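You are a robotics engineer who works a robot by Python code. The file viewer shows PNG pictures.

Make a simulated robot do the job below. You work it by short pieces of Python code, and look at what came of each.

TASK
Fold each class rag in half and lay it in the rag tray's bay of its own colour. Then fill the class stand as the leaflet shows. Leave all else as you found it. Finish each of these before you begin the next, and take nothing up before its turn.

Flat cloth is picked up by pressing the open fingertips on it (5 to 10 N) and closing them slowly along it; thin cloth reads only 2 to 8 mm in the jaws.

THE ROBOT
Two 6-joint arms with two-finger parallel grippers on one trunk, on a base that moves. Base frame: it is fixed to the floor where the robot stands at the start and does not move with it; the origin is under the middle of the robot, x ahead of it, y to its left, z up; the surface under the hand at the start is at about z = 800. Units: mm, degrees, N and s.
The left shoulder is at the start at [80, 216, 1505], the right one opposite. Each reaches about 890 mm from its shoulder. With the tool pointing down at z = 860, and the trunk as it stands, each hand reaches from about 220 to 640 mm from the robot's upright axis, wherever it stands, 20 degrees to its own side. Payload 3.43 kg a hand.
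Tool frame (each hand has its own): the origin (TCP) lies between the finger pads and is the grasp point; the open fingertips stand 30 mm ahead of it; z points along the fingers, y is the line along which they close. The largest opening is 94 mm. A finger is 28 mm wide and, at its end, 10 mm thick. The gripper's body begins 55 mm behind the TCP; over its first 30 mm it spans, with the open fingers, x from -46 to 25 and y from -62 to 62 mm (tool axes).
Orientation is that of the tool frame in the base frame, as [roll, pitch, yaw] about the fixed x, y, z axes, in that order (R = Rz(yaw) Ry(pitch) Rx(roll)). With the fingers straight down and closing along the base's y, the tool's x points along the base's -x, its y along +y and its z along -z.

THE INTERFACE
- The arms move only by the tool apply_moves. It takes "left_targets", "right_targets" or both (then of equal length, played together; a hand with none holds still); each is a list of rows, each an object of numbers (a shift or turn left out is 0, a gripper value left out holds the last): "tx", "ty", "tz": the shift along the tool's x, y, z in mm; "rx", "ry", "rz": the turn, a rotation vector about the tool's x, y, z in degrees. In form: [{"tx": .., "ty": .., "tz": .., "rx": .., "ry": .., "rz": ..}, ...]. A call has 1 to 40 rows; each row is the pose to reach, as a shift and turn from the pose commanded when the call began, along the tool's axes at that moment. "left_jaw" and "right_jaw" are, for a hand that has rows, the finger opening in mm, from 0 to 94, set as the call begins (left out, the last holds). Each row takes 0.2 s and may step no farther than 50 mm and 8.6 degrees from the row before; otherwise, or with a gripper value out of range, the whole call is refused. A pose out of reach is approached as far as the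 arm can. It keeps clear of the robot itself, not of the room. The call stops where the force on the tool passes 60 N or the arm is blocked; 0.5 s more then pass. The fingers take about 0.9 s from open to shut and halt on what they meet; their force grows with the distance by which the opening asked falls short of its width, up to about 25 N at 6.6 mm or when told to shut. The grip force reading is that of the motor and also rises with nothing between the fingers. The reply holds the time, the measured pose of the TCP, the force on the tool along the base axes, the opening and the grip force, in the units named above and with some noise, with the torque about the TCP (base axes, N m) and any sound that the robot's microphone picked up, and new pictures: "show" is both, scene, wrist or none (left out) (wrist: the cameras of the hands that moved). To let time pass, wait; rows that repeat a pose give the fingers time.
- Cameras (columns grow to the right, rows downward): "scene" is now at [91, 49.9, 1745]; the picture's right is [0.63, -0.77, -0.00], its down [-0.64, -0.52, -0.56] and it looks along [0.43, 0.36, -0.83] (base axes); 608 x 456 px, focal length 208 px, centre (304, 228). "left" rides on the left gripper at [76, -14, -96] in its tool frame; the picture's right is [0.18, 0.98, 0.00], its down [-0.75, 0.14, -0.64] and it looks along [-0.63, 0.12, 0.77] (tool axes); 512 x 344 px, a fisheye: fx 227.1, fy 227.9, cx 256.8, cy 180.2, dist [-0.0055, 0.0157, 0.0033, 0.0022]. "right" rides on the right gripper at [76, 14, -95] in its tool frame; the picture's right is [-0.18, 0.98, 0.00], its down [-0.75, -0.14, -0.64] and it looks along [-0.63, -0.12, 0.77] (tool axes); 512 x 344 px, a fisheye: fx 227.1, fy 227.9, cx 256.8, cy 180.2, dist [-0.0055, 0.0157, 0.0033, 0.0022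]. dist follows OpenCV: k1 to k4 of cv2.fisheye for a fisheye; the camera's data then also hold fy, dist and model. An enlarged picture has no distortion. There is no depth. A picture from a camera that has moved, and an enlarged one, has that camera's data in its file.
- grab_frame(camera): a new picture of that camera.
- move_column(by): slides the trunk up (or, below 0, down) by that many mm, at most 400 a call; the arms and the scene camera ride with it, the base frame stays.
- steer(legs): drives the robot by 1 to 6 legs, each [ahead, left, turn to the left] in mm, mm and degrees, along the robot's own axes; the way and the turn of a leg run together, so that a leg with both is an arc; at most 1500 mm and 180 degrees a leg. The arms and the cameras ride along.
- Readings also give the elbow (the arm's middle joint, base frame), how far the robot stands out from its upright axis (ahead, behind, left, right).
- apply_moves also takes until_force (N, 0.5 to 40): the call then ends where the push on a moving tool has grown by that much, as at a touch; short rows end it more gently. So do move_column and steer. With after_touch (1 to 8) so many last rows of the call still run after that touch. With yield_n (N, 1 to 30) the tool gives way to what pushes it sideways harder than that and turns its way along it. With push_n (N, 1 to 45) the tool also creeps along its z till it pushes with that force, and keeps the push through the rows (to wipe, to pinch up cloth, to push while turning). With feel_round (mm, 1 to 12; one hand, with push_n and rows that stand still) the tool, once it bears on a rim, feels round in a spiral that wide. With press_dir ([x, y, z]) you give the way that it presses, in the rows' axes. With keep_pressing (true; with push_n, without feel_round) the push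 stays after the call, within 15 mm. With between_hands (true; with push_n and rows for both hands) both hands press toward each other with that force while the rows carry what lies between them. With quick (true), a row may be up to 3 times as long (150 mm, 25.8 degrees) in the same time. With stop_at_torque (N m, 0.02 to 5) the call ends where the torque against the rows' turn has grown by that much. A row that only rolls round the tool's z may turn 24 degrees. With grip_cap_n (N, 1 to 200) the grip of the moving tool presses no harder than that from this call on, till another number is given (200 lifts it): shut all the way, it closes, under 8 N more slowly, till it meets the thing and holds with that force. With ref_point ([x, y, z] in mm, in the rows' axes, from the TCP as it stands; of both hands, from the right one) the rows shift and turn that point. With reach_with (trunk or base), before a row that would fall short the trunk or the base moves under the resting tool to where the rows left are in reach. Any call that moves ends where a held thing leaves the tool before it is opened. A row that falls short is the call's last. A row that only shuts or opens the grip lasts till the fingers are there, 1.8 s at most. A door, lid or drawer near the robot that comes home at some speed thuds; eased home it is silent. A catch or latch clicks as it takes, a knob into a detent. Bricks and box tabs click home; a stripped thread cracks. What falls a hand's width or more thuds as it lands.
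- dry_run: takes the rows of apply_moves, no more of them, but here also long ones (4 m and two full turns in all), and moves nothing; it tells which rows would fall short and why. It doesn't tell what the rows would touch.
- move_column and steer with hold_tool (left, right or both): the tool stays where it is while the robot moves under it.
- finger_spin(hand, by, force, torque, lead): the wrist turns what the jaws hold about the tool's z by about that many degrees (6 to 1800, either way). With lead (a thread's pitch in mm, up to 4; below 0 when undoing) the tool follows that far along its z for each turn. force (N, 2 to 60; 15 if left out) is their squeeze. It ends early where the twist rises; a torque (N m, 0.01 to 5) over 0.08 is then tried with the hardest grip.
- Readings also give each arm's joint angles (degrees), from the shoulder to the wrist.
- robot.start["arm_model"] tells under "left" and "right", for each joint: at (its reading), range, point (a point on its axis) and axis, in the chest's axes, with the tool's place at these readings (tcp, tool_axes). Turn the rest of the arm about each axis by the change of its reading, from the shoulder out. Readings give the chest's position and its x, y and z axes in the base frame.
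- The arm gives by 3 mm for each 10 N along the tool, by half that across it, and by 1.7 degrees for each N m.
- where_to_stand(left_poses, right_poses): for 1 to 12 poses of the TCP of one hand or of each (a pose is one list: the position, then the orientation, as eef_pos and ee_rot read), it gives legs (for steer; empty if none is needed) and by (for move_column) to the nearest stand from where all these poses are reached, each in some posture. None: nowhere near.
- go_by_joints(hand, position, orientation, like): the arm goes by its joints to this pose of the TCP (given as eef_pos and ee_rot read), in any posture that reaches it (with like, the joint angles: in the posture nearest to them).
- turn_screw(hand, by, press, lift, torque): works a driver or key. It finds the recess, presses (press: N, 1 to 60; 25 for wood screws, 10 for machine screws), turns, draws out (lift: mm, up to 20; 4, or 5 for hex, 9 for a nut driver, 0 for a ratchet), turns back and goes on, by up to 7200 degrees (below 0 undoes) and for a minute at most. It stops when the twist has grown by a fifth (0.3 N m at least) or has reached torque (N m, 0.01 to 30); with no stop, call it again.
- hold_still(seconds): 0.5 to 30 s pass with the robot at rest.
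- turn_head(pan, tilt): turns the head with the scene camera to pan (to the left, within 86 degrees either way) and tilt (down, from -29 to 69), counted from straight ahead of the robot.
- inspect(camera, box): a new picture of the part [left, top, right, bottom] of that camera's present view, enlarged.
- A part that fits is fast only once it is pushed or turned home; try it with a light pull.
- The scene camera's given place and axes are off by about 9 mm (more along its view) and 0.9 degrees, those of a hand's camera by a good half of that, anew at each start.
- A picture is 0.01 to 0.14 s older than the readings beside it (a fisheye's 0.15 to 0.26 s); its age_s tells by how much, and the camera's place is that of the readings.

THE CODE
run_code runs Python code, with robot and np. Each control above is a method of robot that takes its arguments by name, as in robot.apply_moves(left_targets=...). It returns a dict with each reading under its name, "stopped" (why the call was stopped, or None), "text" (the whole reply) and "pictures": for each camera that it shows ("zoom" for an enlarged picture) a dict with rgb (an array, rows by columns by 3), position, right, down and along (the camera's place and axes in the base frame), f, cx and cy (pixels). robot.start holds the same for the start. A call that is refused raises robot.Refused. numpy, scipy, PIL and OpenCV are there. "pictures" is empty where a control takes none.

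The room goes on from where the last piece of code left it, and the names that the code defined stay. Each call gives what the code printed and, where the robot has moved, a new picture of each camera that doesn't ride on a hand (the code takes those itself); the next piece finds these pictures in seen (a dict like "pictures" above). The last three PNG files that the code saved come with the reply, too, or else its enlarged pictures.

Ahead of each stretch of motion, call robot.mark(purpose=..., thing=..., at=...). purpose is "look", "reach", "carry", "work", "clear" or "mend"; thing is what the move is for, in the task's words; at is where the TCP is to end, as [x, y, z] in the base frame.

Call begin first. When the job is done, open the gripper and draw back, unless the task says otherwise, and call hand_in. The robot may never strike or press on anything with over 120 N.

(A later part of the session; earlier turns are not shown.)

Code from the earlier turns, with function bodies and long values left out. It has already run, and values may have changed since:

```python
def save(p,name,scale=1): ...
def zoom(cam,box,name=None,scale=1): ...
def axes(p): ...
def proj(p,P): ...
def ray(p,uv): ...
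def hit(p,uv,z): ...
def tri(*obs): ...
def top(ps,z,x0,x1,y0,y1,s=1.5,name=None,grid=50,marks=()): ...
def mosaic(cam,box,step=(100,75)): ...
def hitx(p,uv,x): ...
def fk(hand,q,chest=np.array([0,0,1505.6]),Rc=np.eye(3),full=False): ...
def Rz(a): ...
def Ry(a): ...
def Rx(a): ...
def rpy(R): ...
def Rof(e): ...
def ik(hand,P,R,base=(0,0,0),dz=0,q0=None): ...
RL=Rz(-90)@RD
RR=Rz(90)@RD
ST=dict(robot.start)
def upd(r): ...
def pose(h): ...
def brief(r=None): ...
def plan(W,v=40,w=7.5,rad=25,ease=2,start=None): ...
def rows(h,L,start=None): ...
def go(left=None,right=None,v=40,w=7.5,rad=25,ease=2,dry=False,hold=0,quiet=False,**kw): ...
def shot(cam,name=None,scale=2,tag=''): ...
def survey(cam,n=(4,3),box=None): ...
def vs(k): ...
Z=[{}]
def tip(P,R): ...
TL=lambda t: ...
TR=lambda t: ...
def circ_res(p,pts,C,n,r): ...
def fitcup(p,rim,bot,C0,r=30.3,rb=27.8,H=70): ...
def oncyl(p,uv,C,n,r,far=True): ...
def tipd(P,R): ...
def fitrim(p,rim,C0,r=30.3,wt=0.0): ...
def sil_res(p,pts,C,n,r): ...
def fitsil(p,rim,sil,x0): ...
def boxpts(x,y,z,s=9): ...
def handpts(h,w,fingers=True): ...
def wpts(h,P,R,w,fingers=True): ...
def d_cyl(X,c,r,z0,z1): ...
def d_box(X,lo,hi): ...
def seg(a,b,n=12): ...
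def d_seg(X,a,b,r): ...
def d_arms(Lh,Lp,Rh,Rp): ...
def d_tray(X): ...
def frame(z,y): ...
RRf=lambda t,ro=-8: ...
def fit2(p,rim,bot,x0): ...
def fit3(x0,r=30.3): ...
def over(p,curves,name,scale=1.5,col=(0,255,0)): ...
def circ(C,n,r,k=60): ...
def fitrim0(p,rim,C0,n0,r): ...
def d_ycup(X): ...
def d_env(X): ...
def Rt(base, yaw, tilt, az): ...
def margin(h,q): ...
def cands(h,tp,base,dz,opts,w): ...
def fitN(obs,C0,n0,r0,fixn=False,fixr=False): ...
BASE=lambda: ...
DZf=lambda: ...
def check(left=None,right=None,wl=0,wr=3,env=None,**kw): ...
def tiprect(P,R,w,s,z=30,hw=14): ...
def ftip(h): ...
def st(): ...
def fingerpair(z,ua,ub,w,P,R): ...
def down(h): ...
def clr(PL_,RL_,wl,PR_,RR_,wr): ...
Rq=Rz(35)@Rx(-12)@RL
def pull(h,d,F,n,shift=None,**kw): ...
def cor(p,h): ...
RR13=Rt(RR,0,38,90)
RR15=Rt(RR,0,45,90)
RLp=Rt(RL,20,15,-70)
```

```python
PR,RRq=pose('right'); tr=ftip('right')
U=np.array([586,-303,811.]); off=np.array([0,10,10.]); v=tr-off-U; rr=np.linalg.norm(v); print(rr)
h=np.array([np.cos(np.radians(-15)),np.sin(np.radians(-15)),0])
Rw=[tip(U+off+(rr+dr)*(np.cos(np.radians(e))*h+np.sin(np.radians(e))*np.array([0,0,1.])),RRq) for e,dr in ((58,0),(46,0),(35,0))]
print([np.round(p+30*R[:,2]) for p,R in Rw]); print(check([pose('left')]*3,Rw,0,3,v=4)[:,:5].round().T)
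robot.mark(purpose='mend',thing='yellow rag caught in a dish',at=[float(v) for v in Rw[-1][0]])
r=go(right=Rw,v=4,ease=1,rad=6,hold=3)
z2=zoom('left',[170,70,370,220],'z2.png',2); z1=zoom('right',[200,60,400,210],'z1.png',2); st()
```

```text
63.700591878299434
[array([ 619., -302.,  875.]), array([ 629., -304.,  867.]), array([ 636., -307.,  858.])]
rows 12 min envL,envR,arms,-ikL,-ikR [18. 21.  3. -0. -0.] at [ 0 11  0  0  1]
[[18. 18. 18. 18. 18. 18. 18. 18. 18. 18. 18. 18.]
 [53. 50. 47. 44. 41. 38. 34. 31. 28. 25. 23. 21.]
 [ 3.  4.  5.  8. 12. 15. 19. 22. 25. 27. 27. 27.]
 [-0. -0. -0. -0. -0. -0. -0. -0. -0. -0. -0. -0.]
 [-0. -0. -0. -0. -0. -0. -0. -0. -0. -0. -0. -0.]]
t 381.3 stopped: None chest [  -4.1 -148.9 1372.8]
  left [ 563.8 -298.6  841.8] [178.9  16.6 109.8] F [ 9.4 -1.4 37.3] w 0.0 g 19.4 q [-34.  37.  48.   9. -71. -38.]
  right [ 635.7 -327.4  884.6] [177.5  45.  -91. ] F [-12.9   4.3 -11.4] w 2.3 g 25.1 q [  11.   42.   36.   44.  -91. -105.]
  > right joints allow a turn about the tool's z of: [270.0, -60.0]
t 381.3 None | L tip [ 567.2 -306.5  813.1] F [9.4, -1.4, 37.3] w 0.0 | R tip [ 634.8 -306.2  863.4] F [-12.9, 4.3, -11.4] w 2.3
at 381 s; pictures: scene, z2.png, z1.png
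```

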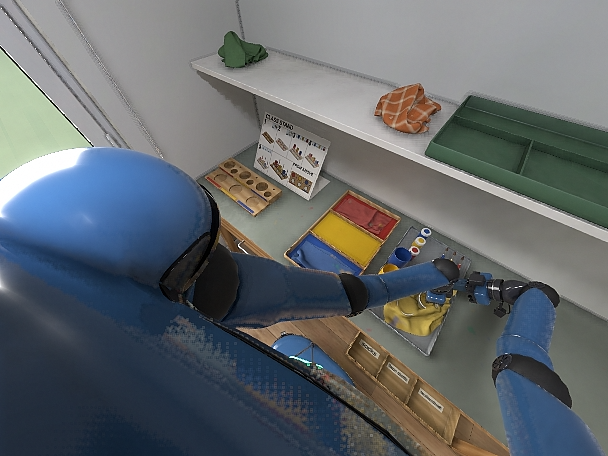

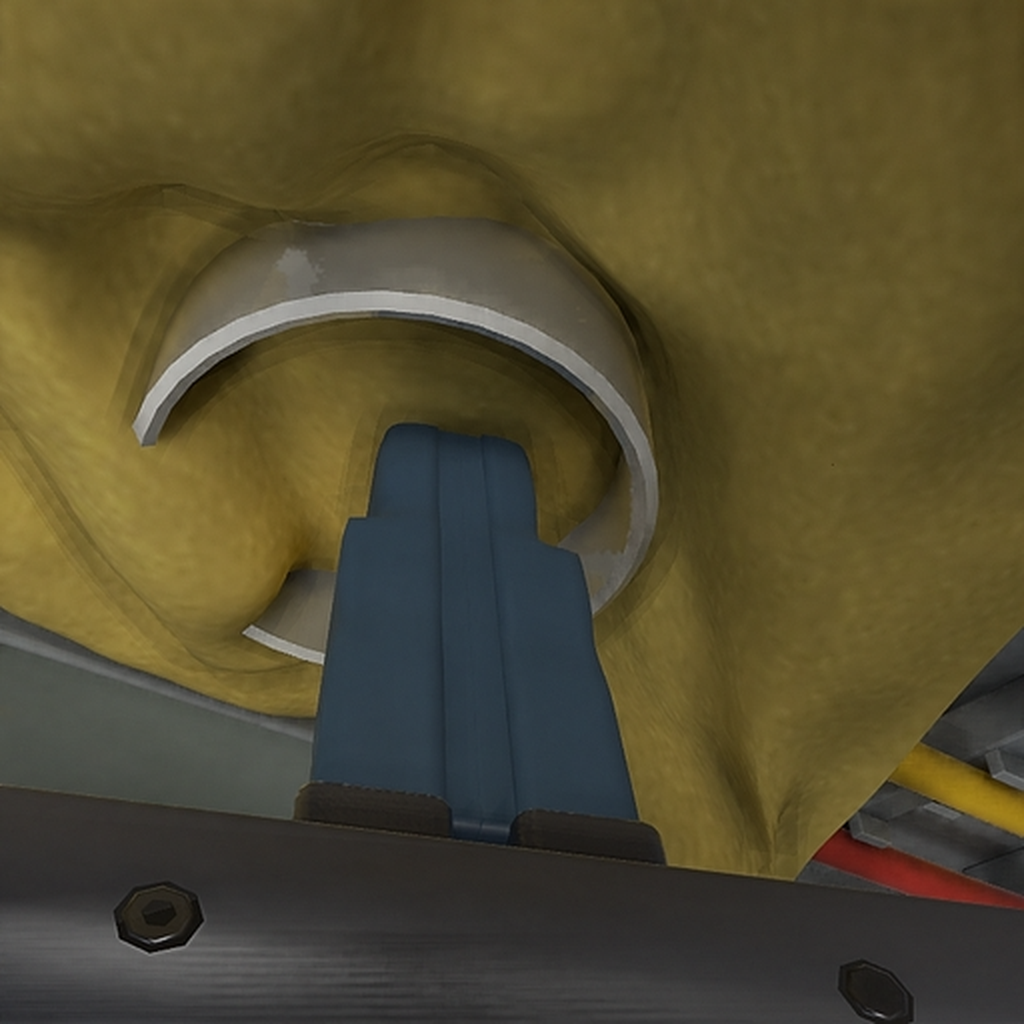

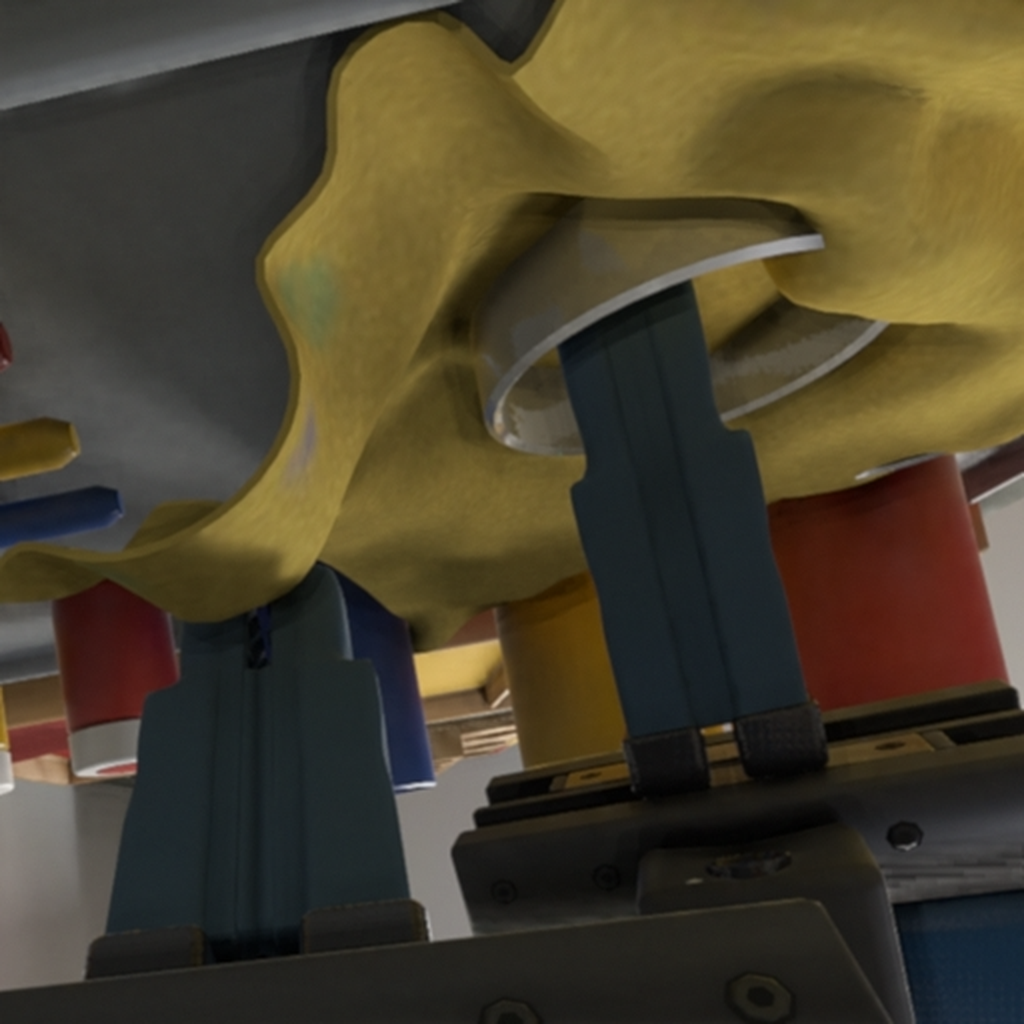

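```python
robot.mark(purpose='clear',thing='dish pinned under the yellow rag',at=[float(v) for v in tip([548,-262,868],Rq)[0]])
r=go(right=[tip([607,-303,850],RR15)],v=12,ease=1)
Lw=[tip([561,-302,838],RLp),tip([553,-280,860],RLp),tip([548,-252,872],Rq)]
print(check(Lw,[pose('right')]*3,0,3,v=14)[:,:3].round().T)
r=go(left=Lw,v=14,ease=1,rad=10)
z2=zoom('left',[150,70,350,220],'z2.png',2); z1=zoom('right',[200,60,400,210],'z1.png',2); z3=zoom('scene',[405,278,455,316],'z3.png',1.7); st()
```

```text
t 383.4 stopped: None chest [  -4.  -147.7 1373.9]
  left [ 560.5 -297.   842.6] [179.5  16.  110.1] F [ 1.1 -0.2 41.3] w 0.0 g 19.4 q [-34.  37.  48.  10. -72. -38.]
  right [ 616.  -327.5  873.4] [-178.1   44.9  -89.2] F [-0.2  0.3 -0.6] w 1.6 g 25.2 q [  12.   34.   48.   44.  -92. -104.]
  > right joints allow a turn about the tool's z of: [270.0, -60.0]
rows 9 min envL,envR,arms,-ikL,-ikR [20. 27. 17. -0. -0.] at [0 0 1 0 0]
[[20. 26. 35. 43. 51. 59. 59. 52. 48.]
 [27. 27. 27. 27. 27. 27. 27. 27. 27.]
 [18. 17. 23. 26. 33. 40. 48. 54. 58.]]
t 385.8 stopped: None chest [   0.5 -148.3 1373.1]
  left [ 540.9 -244.8  879.5] [-179.5   10.7  125. ] F [-0.3  0.2  1.1] w 0.0 g 19.9 q [-32.  28.  70.   5. -89. -22.]
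  right [ 618.4 -328.5  872. ] [-178.3   45.   -89.5] F [ 0.4 -0.2 -0.2] w 1.6 g 25.0 q [  12.   34.   49.   44.  -92. -104.]
  > left joints allow a turn about the tool's z of: [150.0, -190.0]
t 385.8 None | L tip [ 543.9 -249.5  850. ] F [-0.3, 0.2, 1.1] w 0.0 | R tip [ 619.1 -307.3  850.8] F [0.4, -0.2, -0.2] w 1.6
at 386 s; pictures: scene, z2.png, z1.png, z3.png
```

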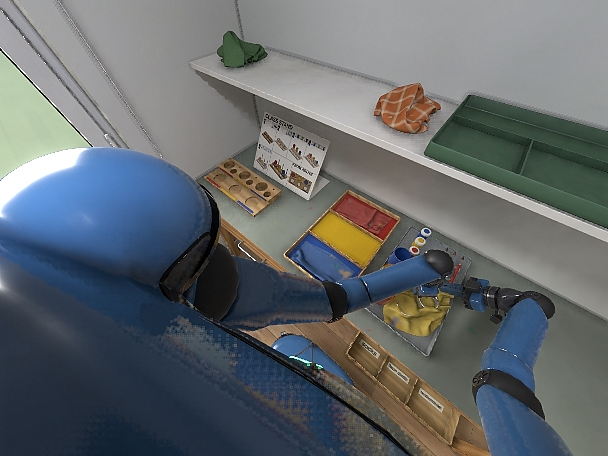

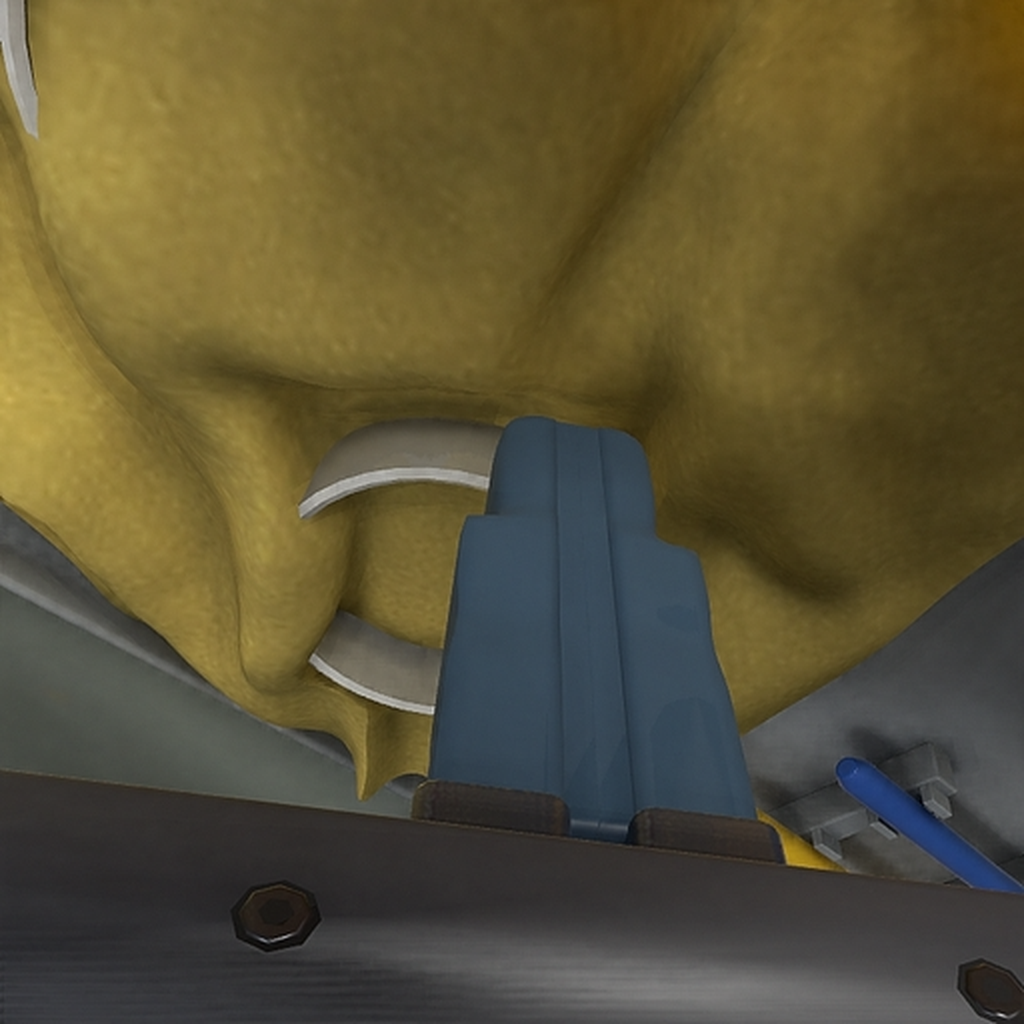

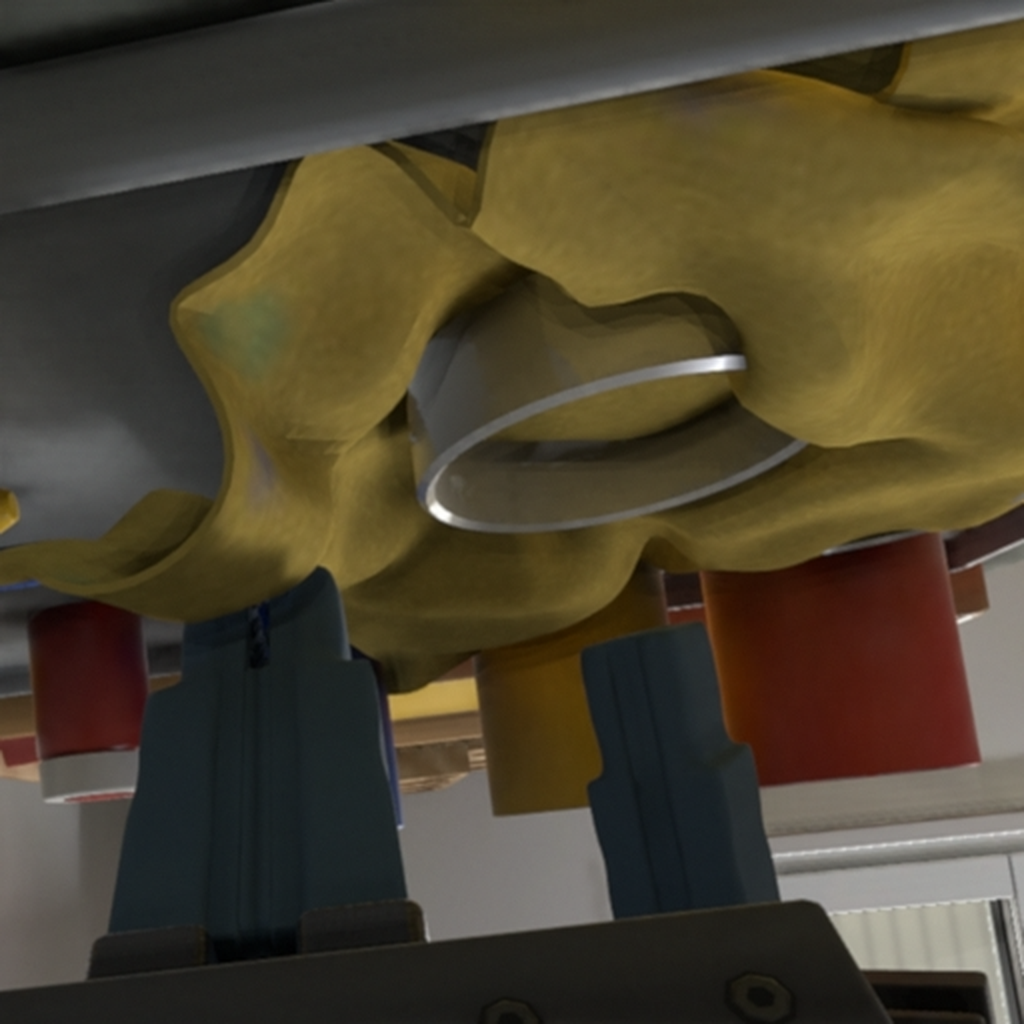

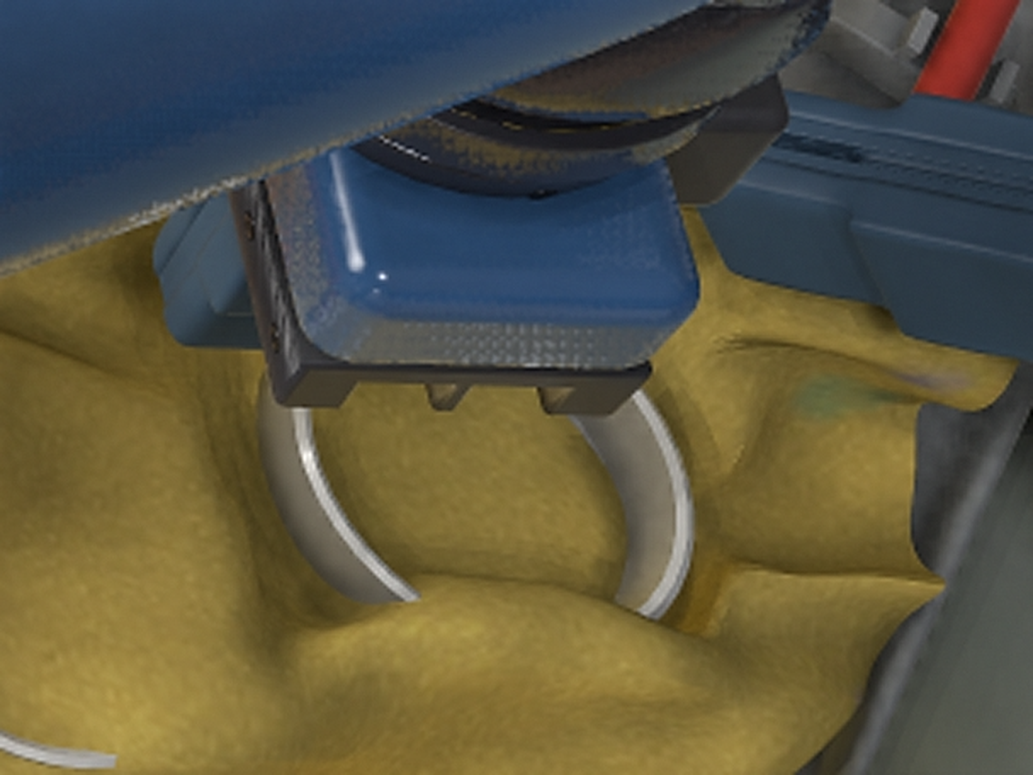

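```python
Lw=[tip([540,-235,872],Rq),tip([535,-222,885],Rq)]
Rw=[tip([598,-300,860],Rt(RR,0,42,90)),tip([582,-296,880],RR13)]
print(check(Lw,Rw,0,3,v=7)[:,:3].round().T)
robot.mark(purpose='mend',thing='yellow rag caught in a dish',at=[float(v) for v in Rw[-1][0]])
r=go(left=Lw,right=Rw,v=6,ease=1,rad=10)
z2=zoom('left',[130,70,330,220],'z2.png',2); z1=zoom('right',[200,50,400,200],'z1.png',2); z3=zoom('scene',[405,278,455,316],'z3.png',1.7); st()
```

```text
rows 10 min envL,envR,arms,-ikL,-ikR [25. 26. 58. -0. -0.] at [9 0 6 6 9]
[[41. 39. 36. 33. 31. 28. 27. 26. 26. 25.]
 [26. 30. 36. 42. 48. 54. 60. 66. 70. 72.]
 [63. 62. 60. 59. 59. 58. 58. 58. 58. 58.]]
t 388.2 stopped: None chest [   0.6 -148.4 1373.1]
  left [ 531.7 -219.2  913.2] [179.9  12.2 124.8] F [ 0.2  0.7 -0.4] w 0.0 g 19.2 q [-30.  24.  83.   5. -96. -24.]
  right [ 582.2 -314.   903.1] [179.7  38.4 -90.2] F [ 0.4  0.4 -0.6] w 1.6 g 24.9 q [   9.   25.   72.   39. -101.  -92.]
  > left joints allow a turn about the tool's z of: [140.0, -190.0]
  > right joints allow a turn about the tool's z of: [260.0, -80.0]
t 388.2 None | L tip [ 535.4 -224.4  883.9] F [0.2, 0.7, -0.4] w 0.0 | R tip [ 582.1 -295.4  879.6] F [0.4, 0.4, -0.6] w 1.6
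at 388 s; pictures: scene, z2.png, z1.png, z3.png
```

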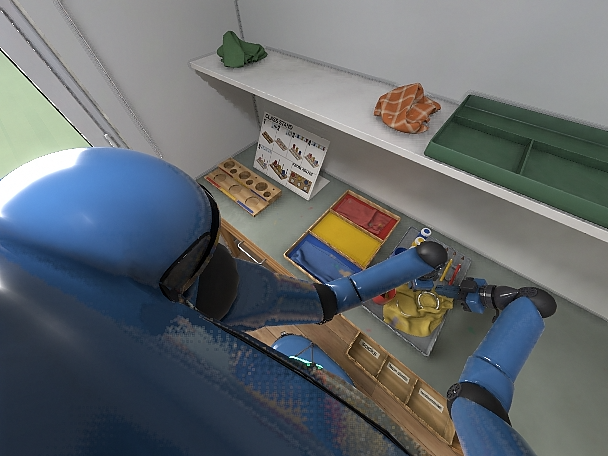

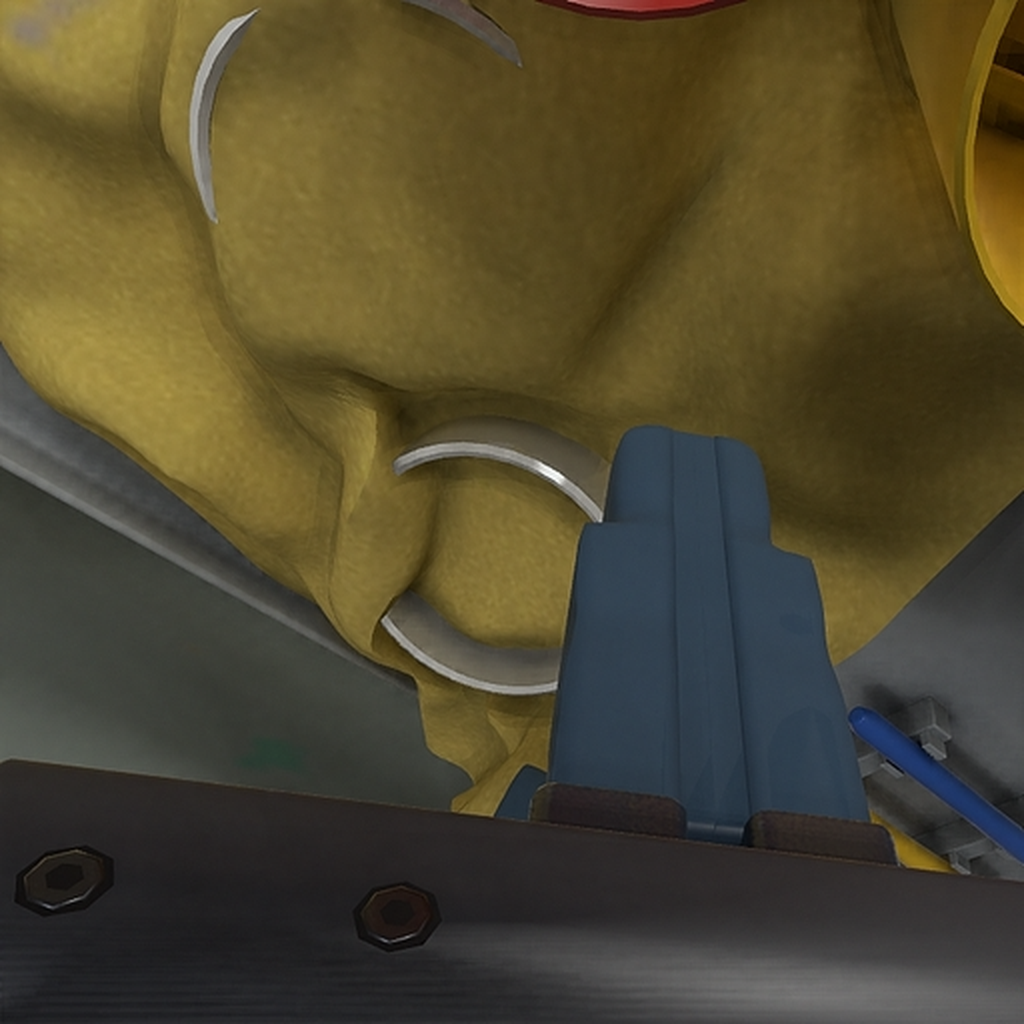

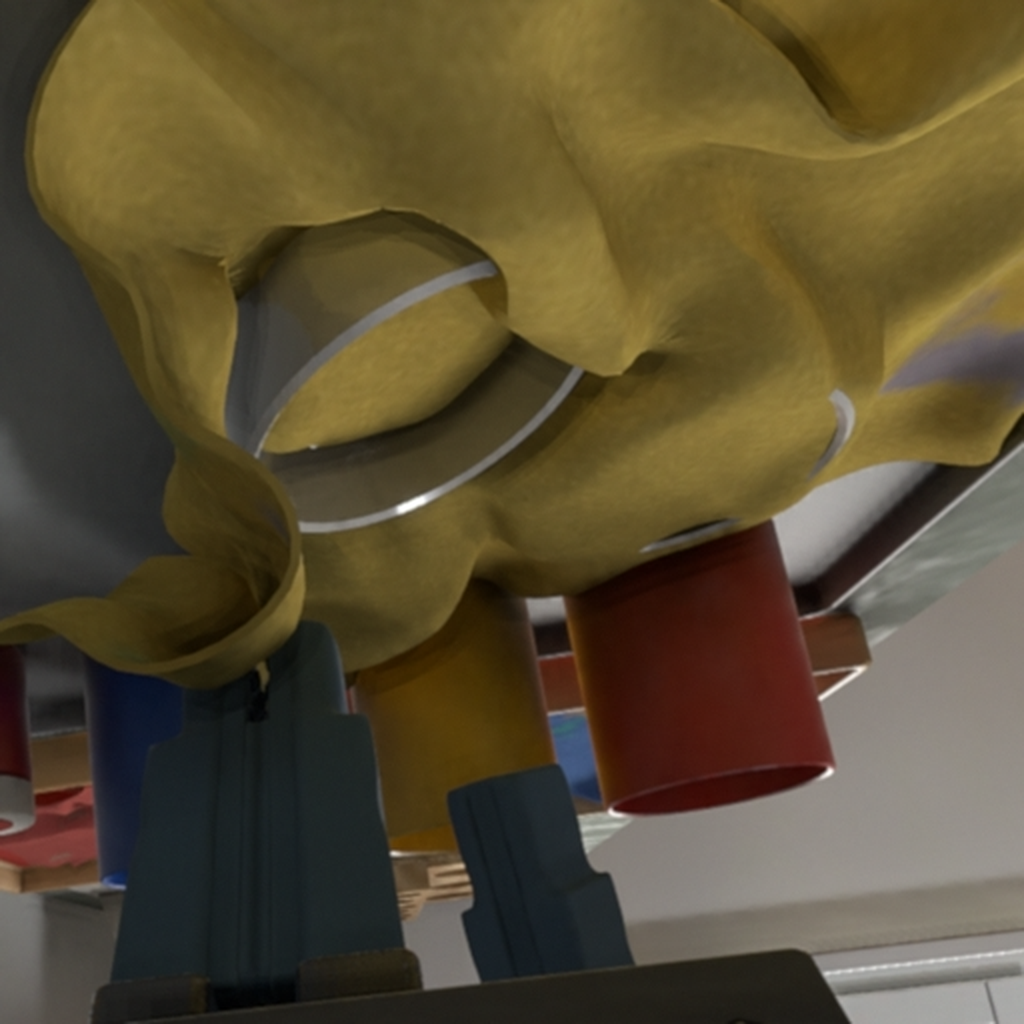

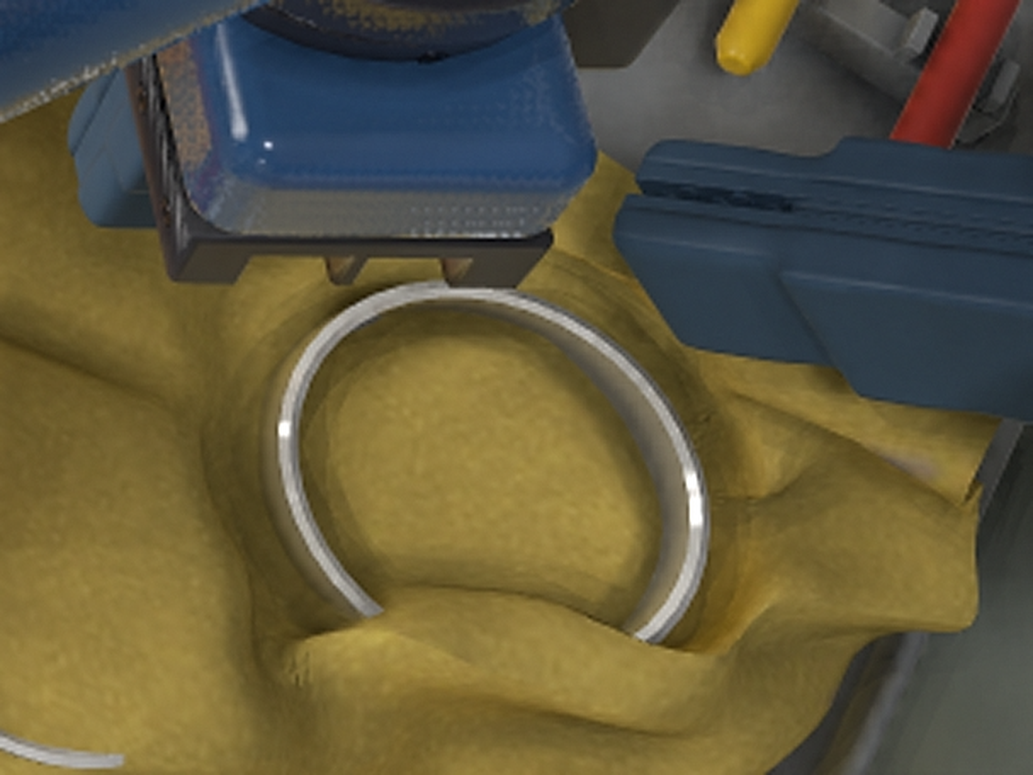

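```python
RLx=Rt(RL,94,28,4)
Lw=[tip([540,-245,872],Rt(RL,65,20,-20)),tip([547,-264,842],RLx)]
Rw=[tip([592,-298,862],RR13),tip([604,-303,842],RR13)]
print(check(Lw,Rw,20,3,v=14,w=8.3)[:,:3].round().T)
robot.mark(purpose='reach',thing='dish under the yellow rag, to steady it',at=[float(v) for v in tip([553,-264,818],RLx)[0]])
r=go(left=Lw,right=Rw,v=14,w=8.3,ease=1,rad=10,left_jaw=20)
z2=zoom('left',[130,70,340,210],'z2.png',2); z1=zoom('right',[220,70,420,220],'z1.png',2)
z2c=cor(z2,'left'); top([z2c],824,490,620,-350,-220,s=6,name='t1.png',grid=10); st()
```

```text
rows 10 min envL,envR,arms,-ikL,-ikR [23. 35. 14. -0. -0.] at [0 9 9 7 9]
[[23. 24. 25. 27. 32. 37. 43. 34. 30. 29.]
 [71. 68. 63. 59. 54. 49. 44. 40. 37. 35.]
 [55. 52. 48. 45. 41. 34. 27. 20. 16. 14.]]
t 391.2 stopped: None chest [   0.2 -148.3 1373.1]
  left [ 531.5 -263.1  868.4] [-179.9   27.8 -175.9] F [0.5 0.4 0.2] w 19.9 g 0.1 q [-43.  22.  74. -21. -78.  48.]
  right [ 601.  -320.   868.5] [-179.5   37.6  -89.6] F [-0.2  0.6  0. ] w 1.6 g 25.4 q [  9.  29.  60.  37. -94. -98.]
  > left joints allow a turn about the tool's z of: [220.0, -120.0]
  > right joints allow a turn about the tool's z of: [270.0, -70.0]
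t 391.2 None | L tip [ 545.5 -262.2  841.9] F [0.5, 0.4, 0.2] w 19.9 | R tip [ 601.1 -301.7  844.7] F [-0.2, 0.6, 0.0] w 1.6
at 391 s; pictures: scene, z2.png, z1.png, t1.png
```

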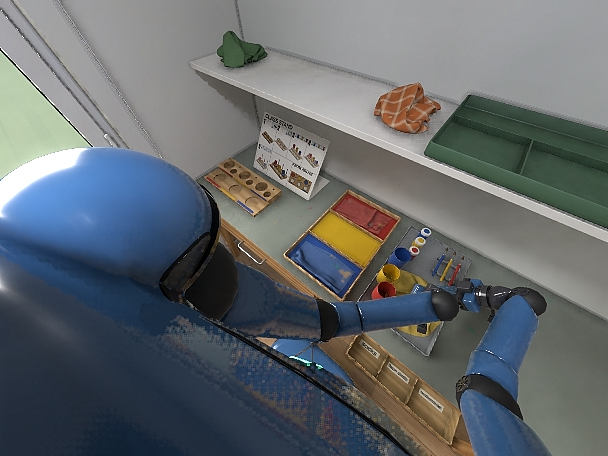

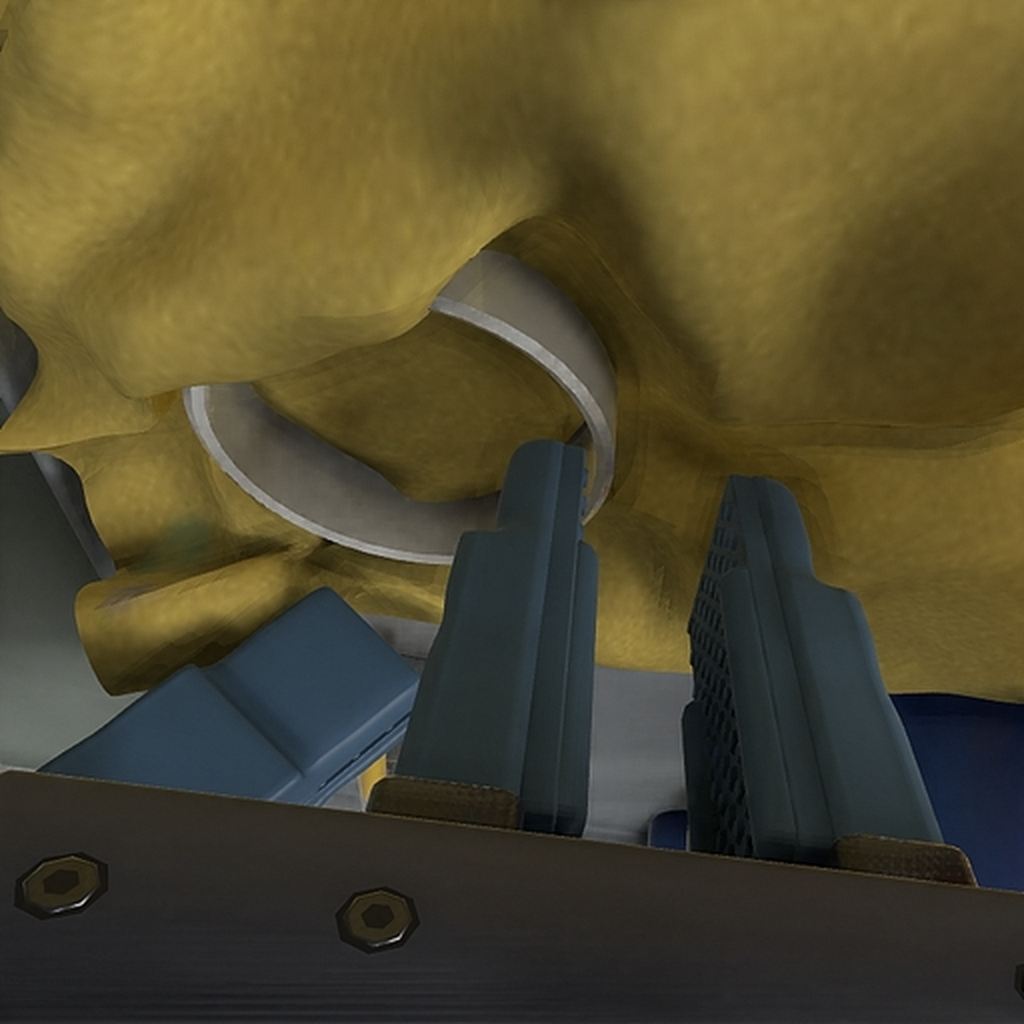

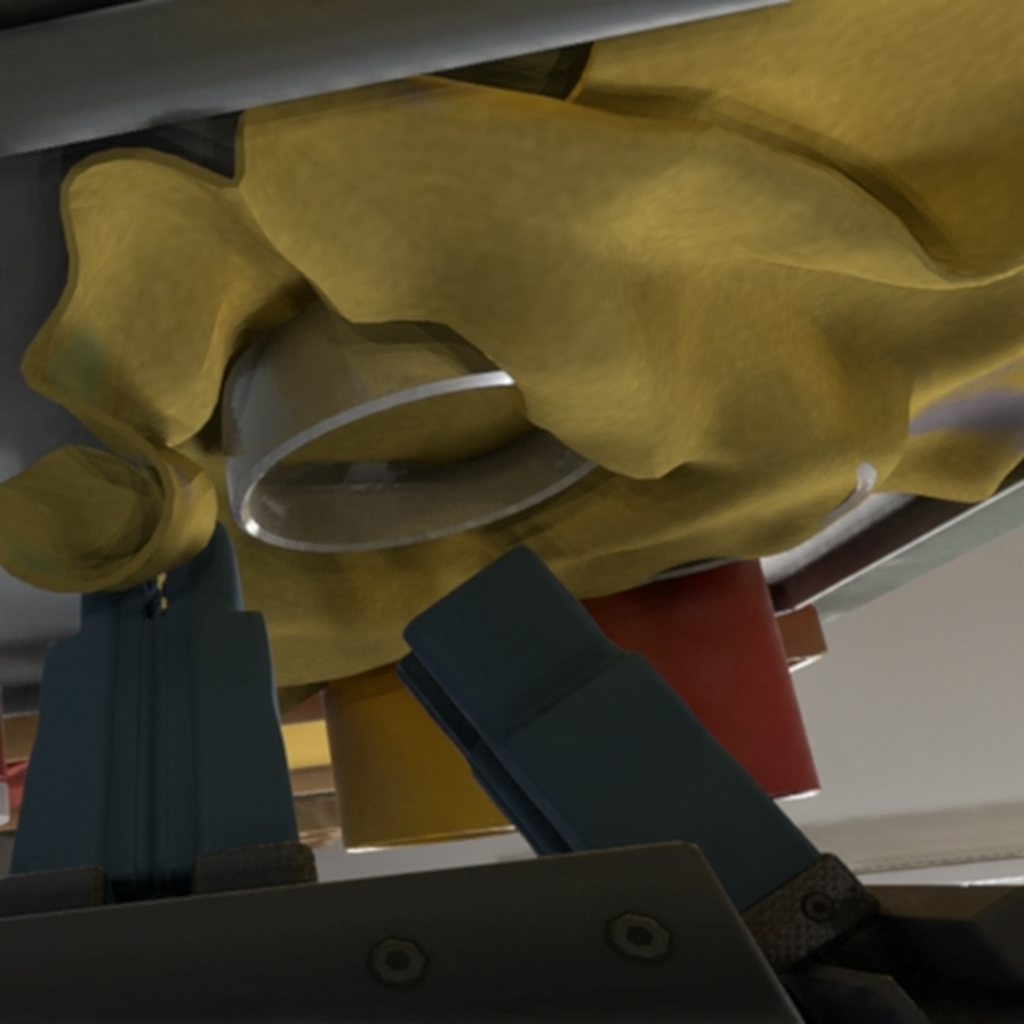

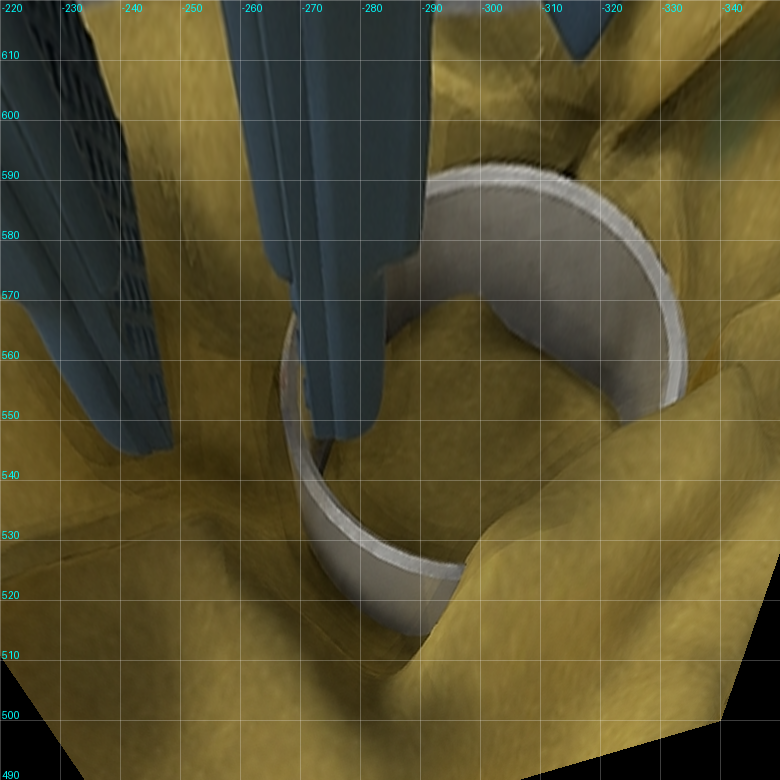

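```python
r=go(left=[tip([553,-268.5,832],RLx),tip([556,-268.5,819.5],RLx)],right=[tip([604,-303,845],RR13),tip([606,-304,846],RR15)],v=8,ease=1,rad=5,until_force=6)
r=upd(robot.apply_moves(left_targets=Z*2,left_jaw=0,grip_cap_n=20)); st()
for t in ([590,-304,862],[586,-306,880],[586,-308,900],[586,-310,920]):
    print(t,[clr(*pose('left'),6,*tip(t,R),3)['arms'] for R in (RR13,RR15,Rt(RR,20,38,100),Rt(RR,30,35,110),Rt(RR,20,45,100))])
```

```text
t 392.9 stopped: None chest [   0.6 -148.5 1373.1]
  left [ 543.8 -269.   845.4] [ 180.    27.8 -175.9] F [-0.5 -0.2 -0.1] w 19.9 g 0.1 q [-43.  24.  67. -21. -72.  50.]
  right [ 606.9 -325.3  866. ] [179.9  45.  -89.9] F [1.  0.2 0.2] w 1.6 g 24.5 q [  11.   32.   51.   44.  -93. -103.]
  > left joints allow a turn about the tool's z of: [220.0, -120.0]
  > right joints allow a turn about the tool's z of: [270.0, -70.0]
t 394.0 None | L tip [ 556.7 -268.7  820.1] F [-0.4, 0.1, 0.8] w 6.9 | R tip [ 606.3 -304.1  844.7] F [-0.2, 0.8, 0.9] w 1.6
[590, -304, 862] [12, 16, 24, 23, 25]
[586, -306, 880] [17, 24, 24, 25, 24]
[586, -308, 900] [22, 23, 24, 25, 24]
[586, -310, 920] [19, 19, 19, 20, 20]
at 394 s; pictures: scene
```

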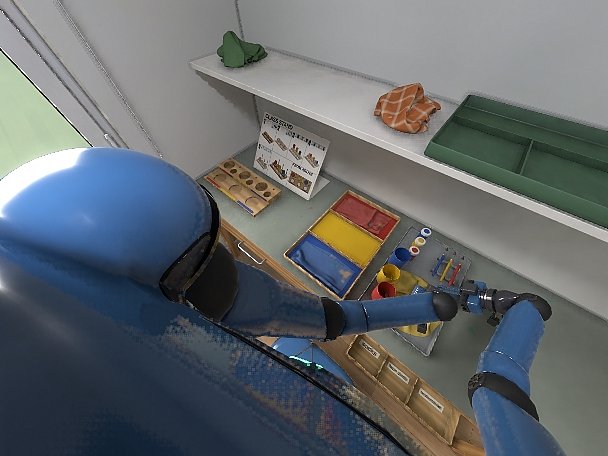

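```python
Rw=[tip([590,-302,858],RR15),tip([585,-302,880],RR15),tip([584,-304,905],RR15)]
print(check([pose('left')]*3,Rw,6,3,v=5)[:,:3].round().T)
robot.mark(purpose='mend',thing='yellow rag caught in a dish',at=[float(v) for v in Rw[-1][0]])
r=go(right=Rw,v=4.5,ease=0,rad=8,until_force=6)
z2=zoom('left',[130,70,340,210],'z2.png',2); z1=zoom('right',[200,40,400,200],'z1.png',2); st()
```

```text
rows 16 min envL,envR,arms,-ikL,-ikR [29. 35. 14. -0. -0.] at [ 0  0  4  0 14]
[[29. 29. 29. 29. 29. 29. 29. 29. 29. 29. 29. 29. 29. 29. 29. 29.]
 [35. 38. 42. 46. 50. 54. 58. 62. 65. 69. 73. 76. 80. 84. 87. 88.]
 [18. 16. 15. 15. 14. 14. 17. 20. 22. 23. 23. 22. 21. 19. 18. 17.]]
t 397.7 stopped: None chest [   0.3 -148.3 1373.1]
  left [ 544.4 -270.4  847.7] [-179.4   28.3 -175.7] F [-1.  -0.5  5.7] w 8.2 g 21.7 q [-43.  24.  67. -21. -72.  50.]
  right [ 583.5 -325.9  926.4] [-179.7   45.2  -89.9] F [ 0.2  0.7 -5. ] w 1.6 g 25.2 q [  12.   26.   72.   46. -104.  -93.]
  > right joints allow a turn about the tool's z of: [260.0, -80.0]
t 397.7 None | L tip [ 558.6 -269.6  821.3] F [-1.0, -0.5, 5.7] w 8.2 | R tip [ 583.6 -304.6  905.3] F [0.2, 0.7, -5.0] w 1.6
at 398 s; pictures: scene, z2.png, z1.png
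```

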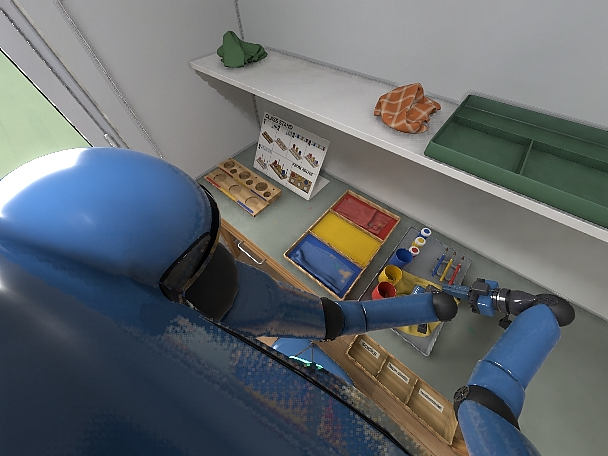

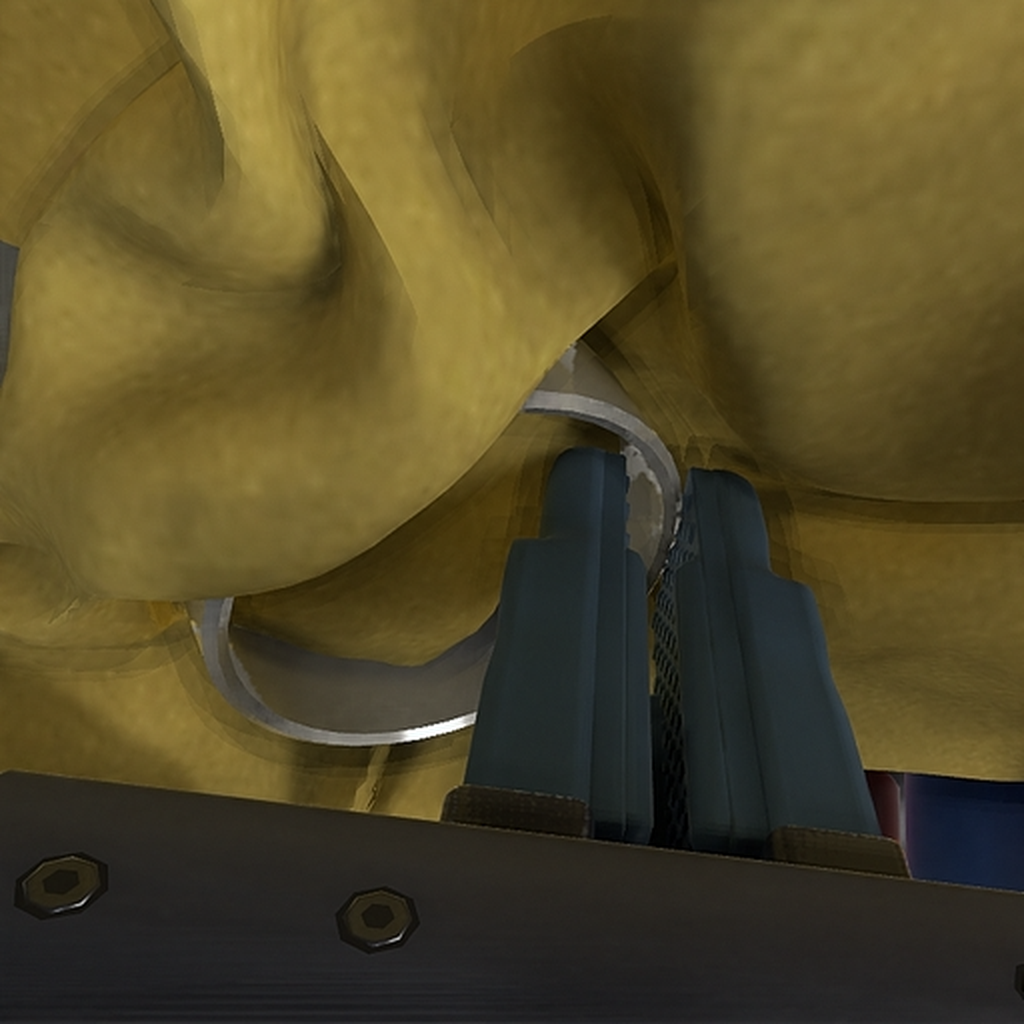

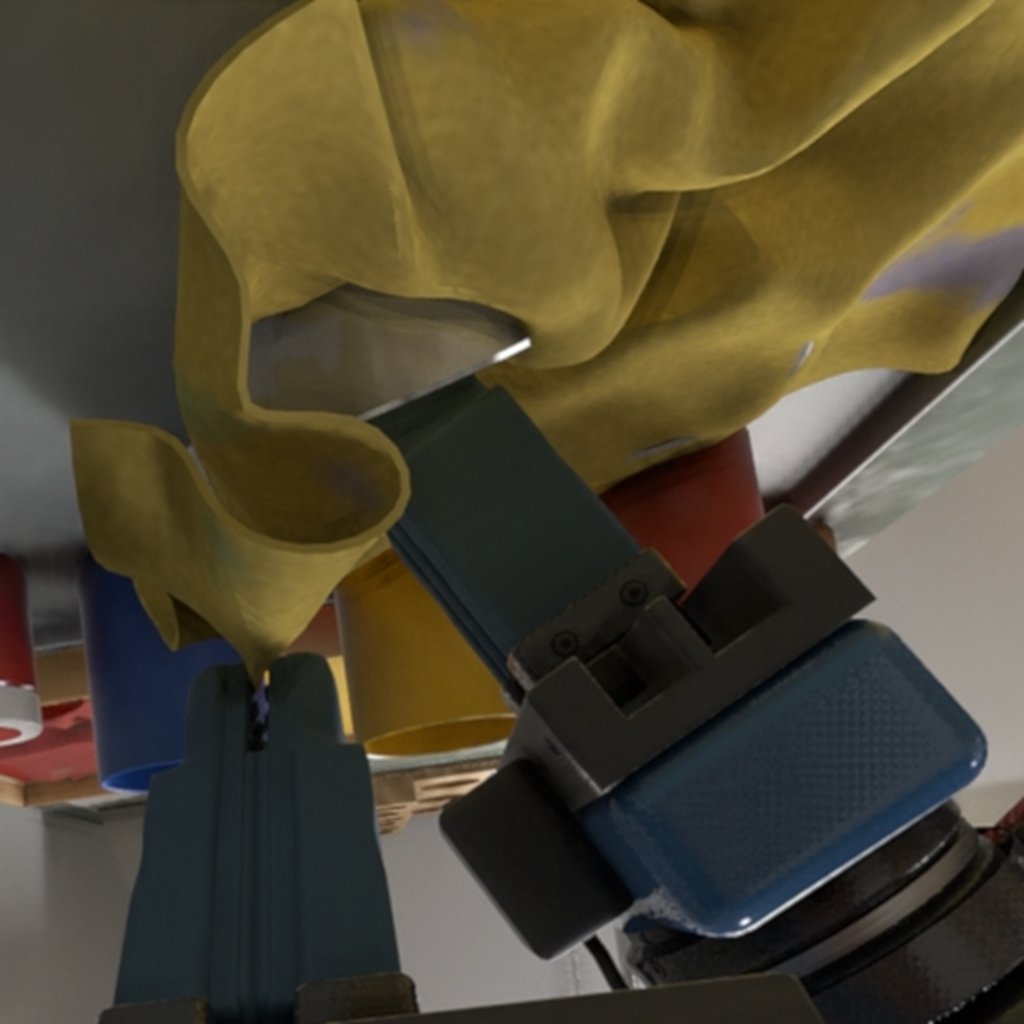

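```python
off=np.array([0,10,10.])
Rw=[tip(np.array(p)+off,RR15) for p in ([597,-322,872],[613,-334,842],[619,-341,815])]
Lw=[tip([556,-269,820.5],RLx)]*3
print(check(Lw,Rw,13,3,v=12)[:,:3].round().T)
robot.mark(purpose='mend',thing='yellow rag caught in a dish',at=[float(v) for v in Rw[-1][0]])
r=go(left=Lw,right=Rw,v=10,ease=1,rad=12,left_jaw=14)
z2=zoom('left',[130,70,340,210],'z2.png',2); z1=zoom('right',[230,80,430,220],'z1.png',2); st()
```

```text
rows 10 min envL,envR,arms,-ikL,-ikR [29. 16. 21. -0. -0.] at [5 9 0 5 5]
[[30. 29. 29. 29. 29. 29. 29. 29. 29. 29.]
 [85. 77. 67. 56. 45. 36. 27. 22. 18. 16.]
 [21. 26. 33. 33. 34. 37. 39. 42. 44. 45.]]
t 401.1 stopped: None chest [   0.5 -148.2 1373.7]
  left [ 538.8 -269.4  847. ] [ 179.4   27.9 -176.3] F [ 1.2 -0.6  0.3] w 13.9 g 0.6 q [-43.  24.  67. -21. -73.  50.]
  right [ 615.7 -349.8  848.1] [179.8  45.1 -90.3] F [-1.1  0.6  2. ] w 1.6 g 24.8 q [  14.   39.   36.   44.  -88. -110.]
  > left joints allow a turn about the tool's z of: [220.0, -120.0]
  > right joints allow a turn about the tool's z of: [280.0, -60.0]
t 401.1 None | L tip [ 552.8 -268.2  820.5] F [1.2, -0.6, 0.3] w 13.9 | R tip [ 615.7 -328.5  826.9] F [-1.1, 0.6, 2.0] w 1.6
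at 401 s; pictures: scene, z2.png, z1.png
```

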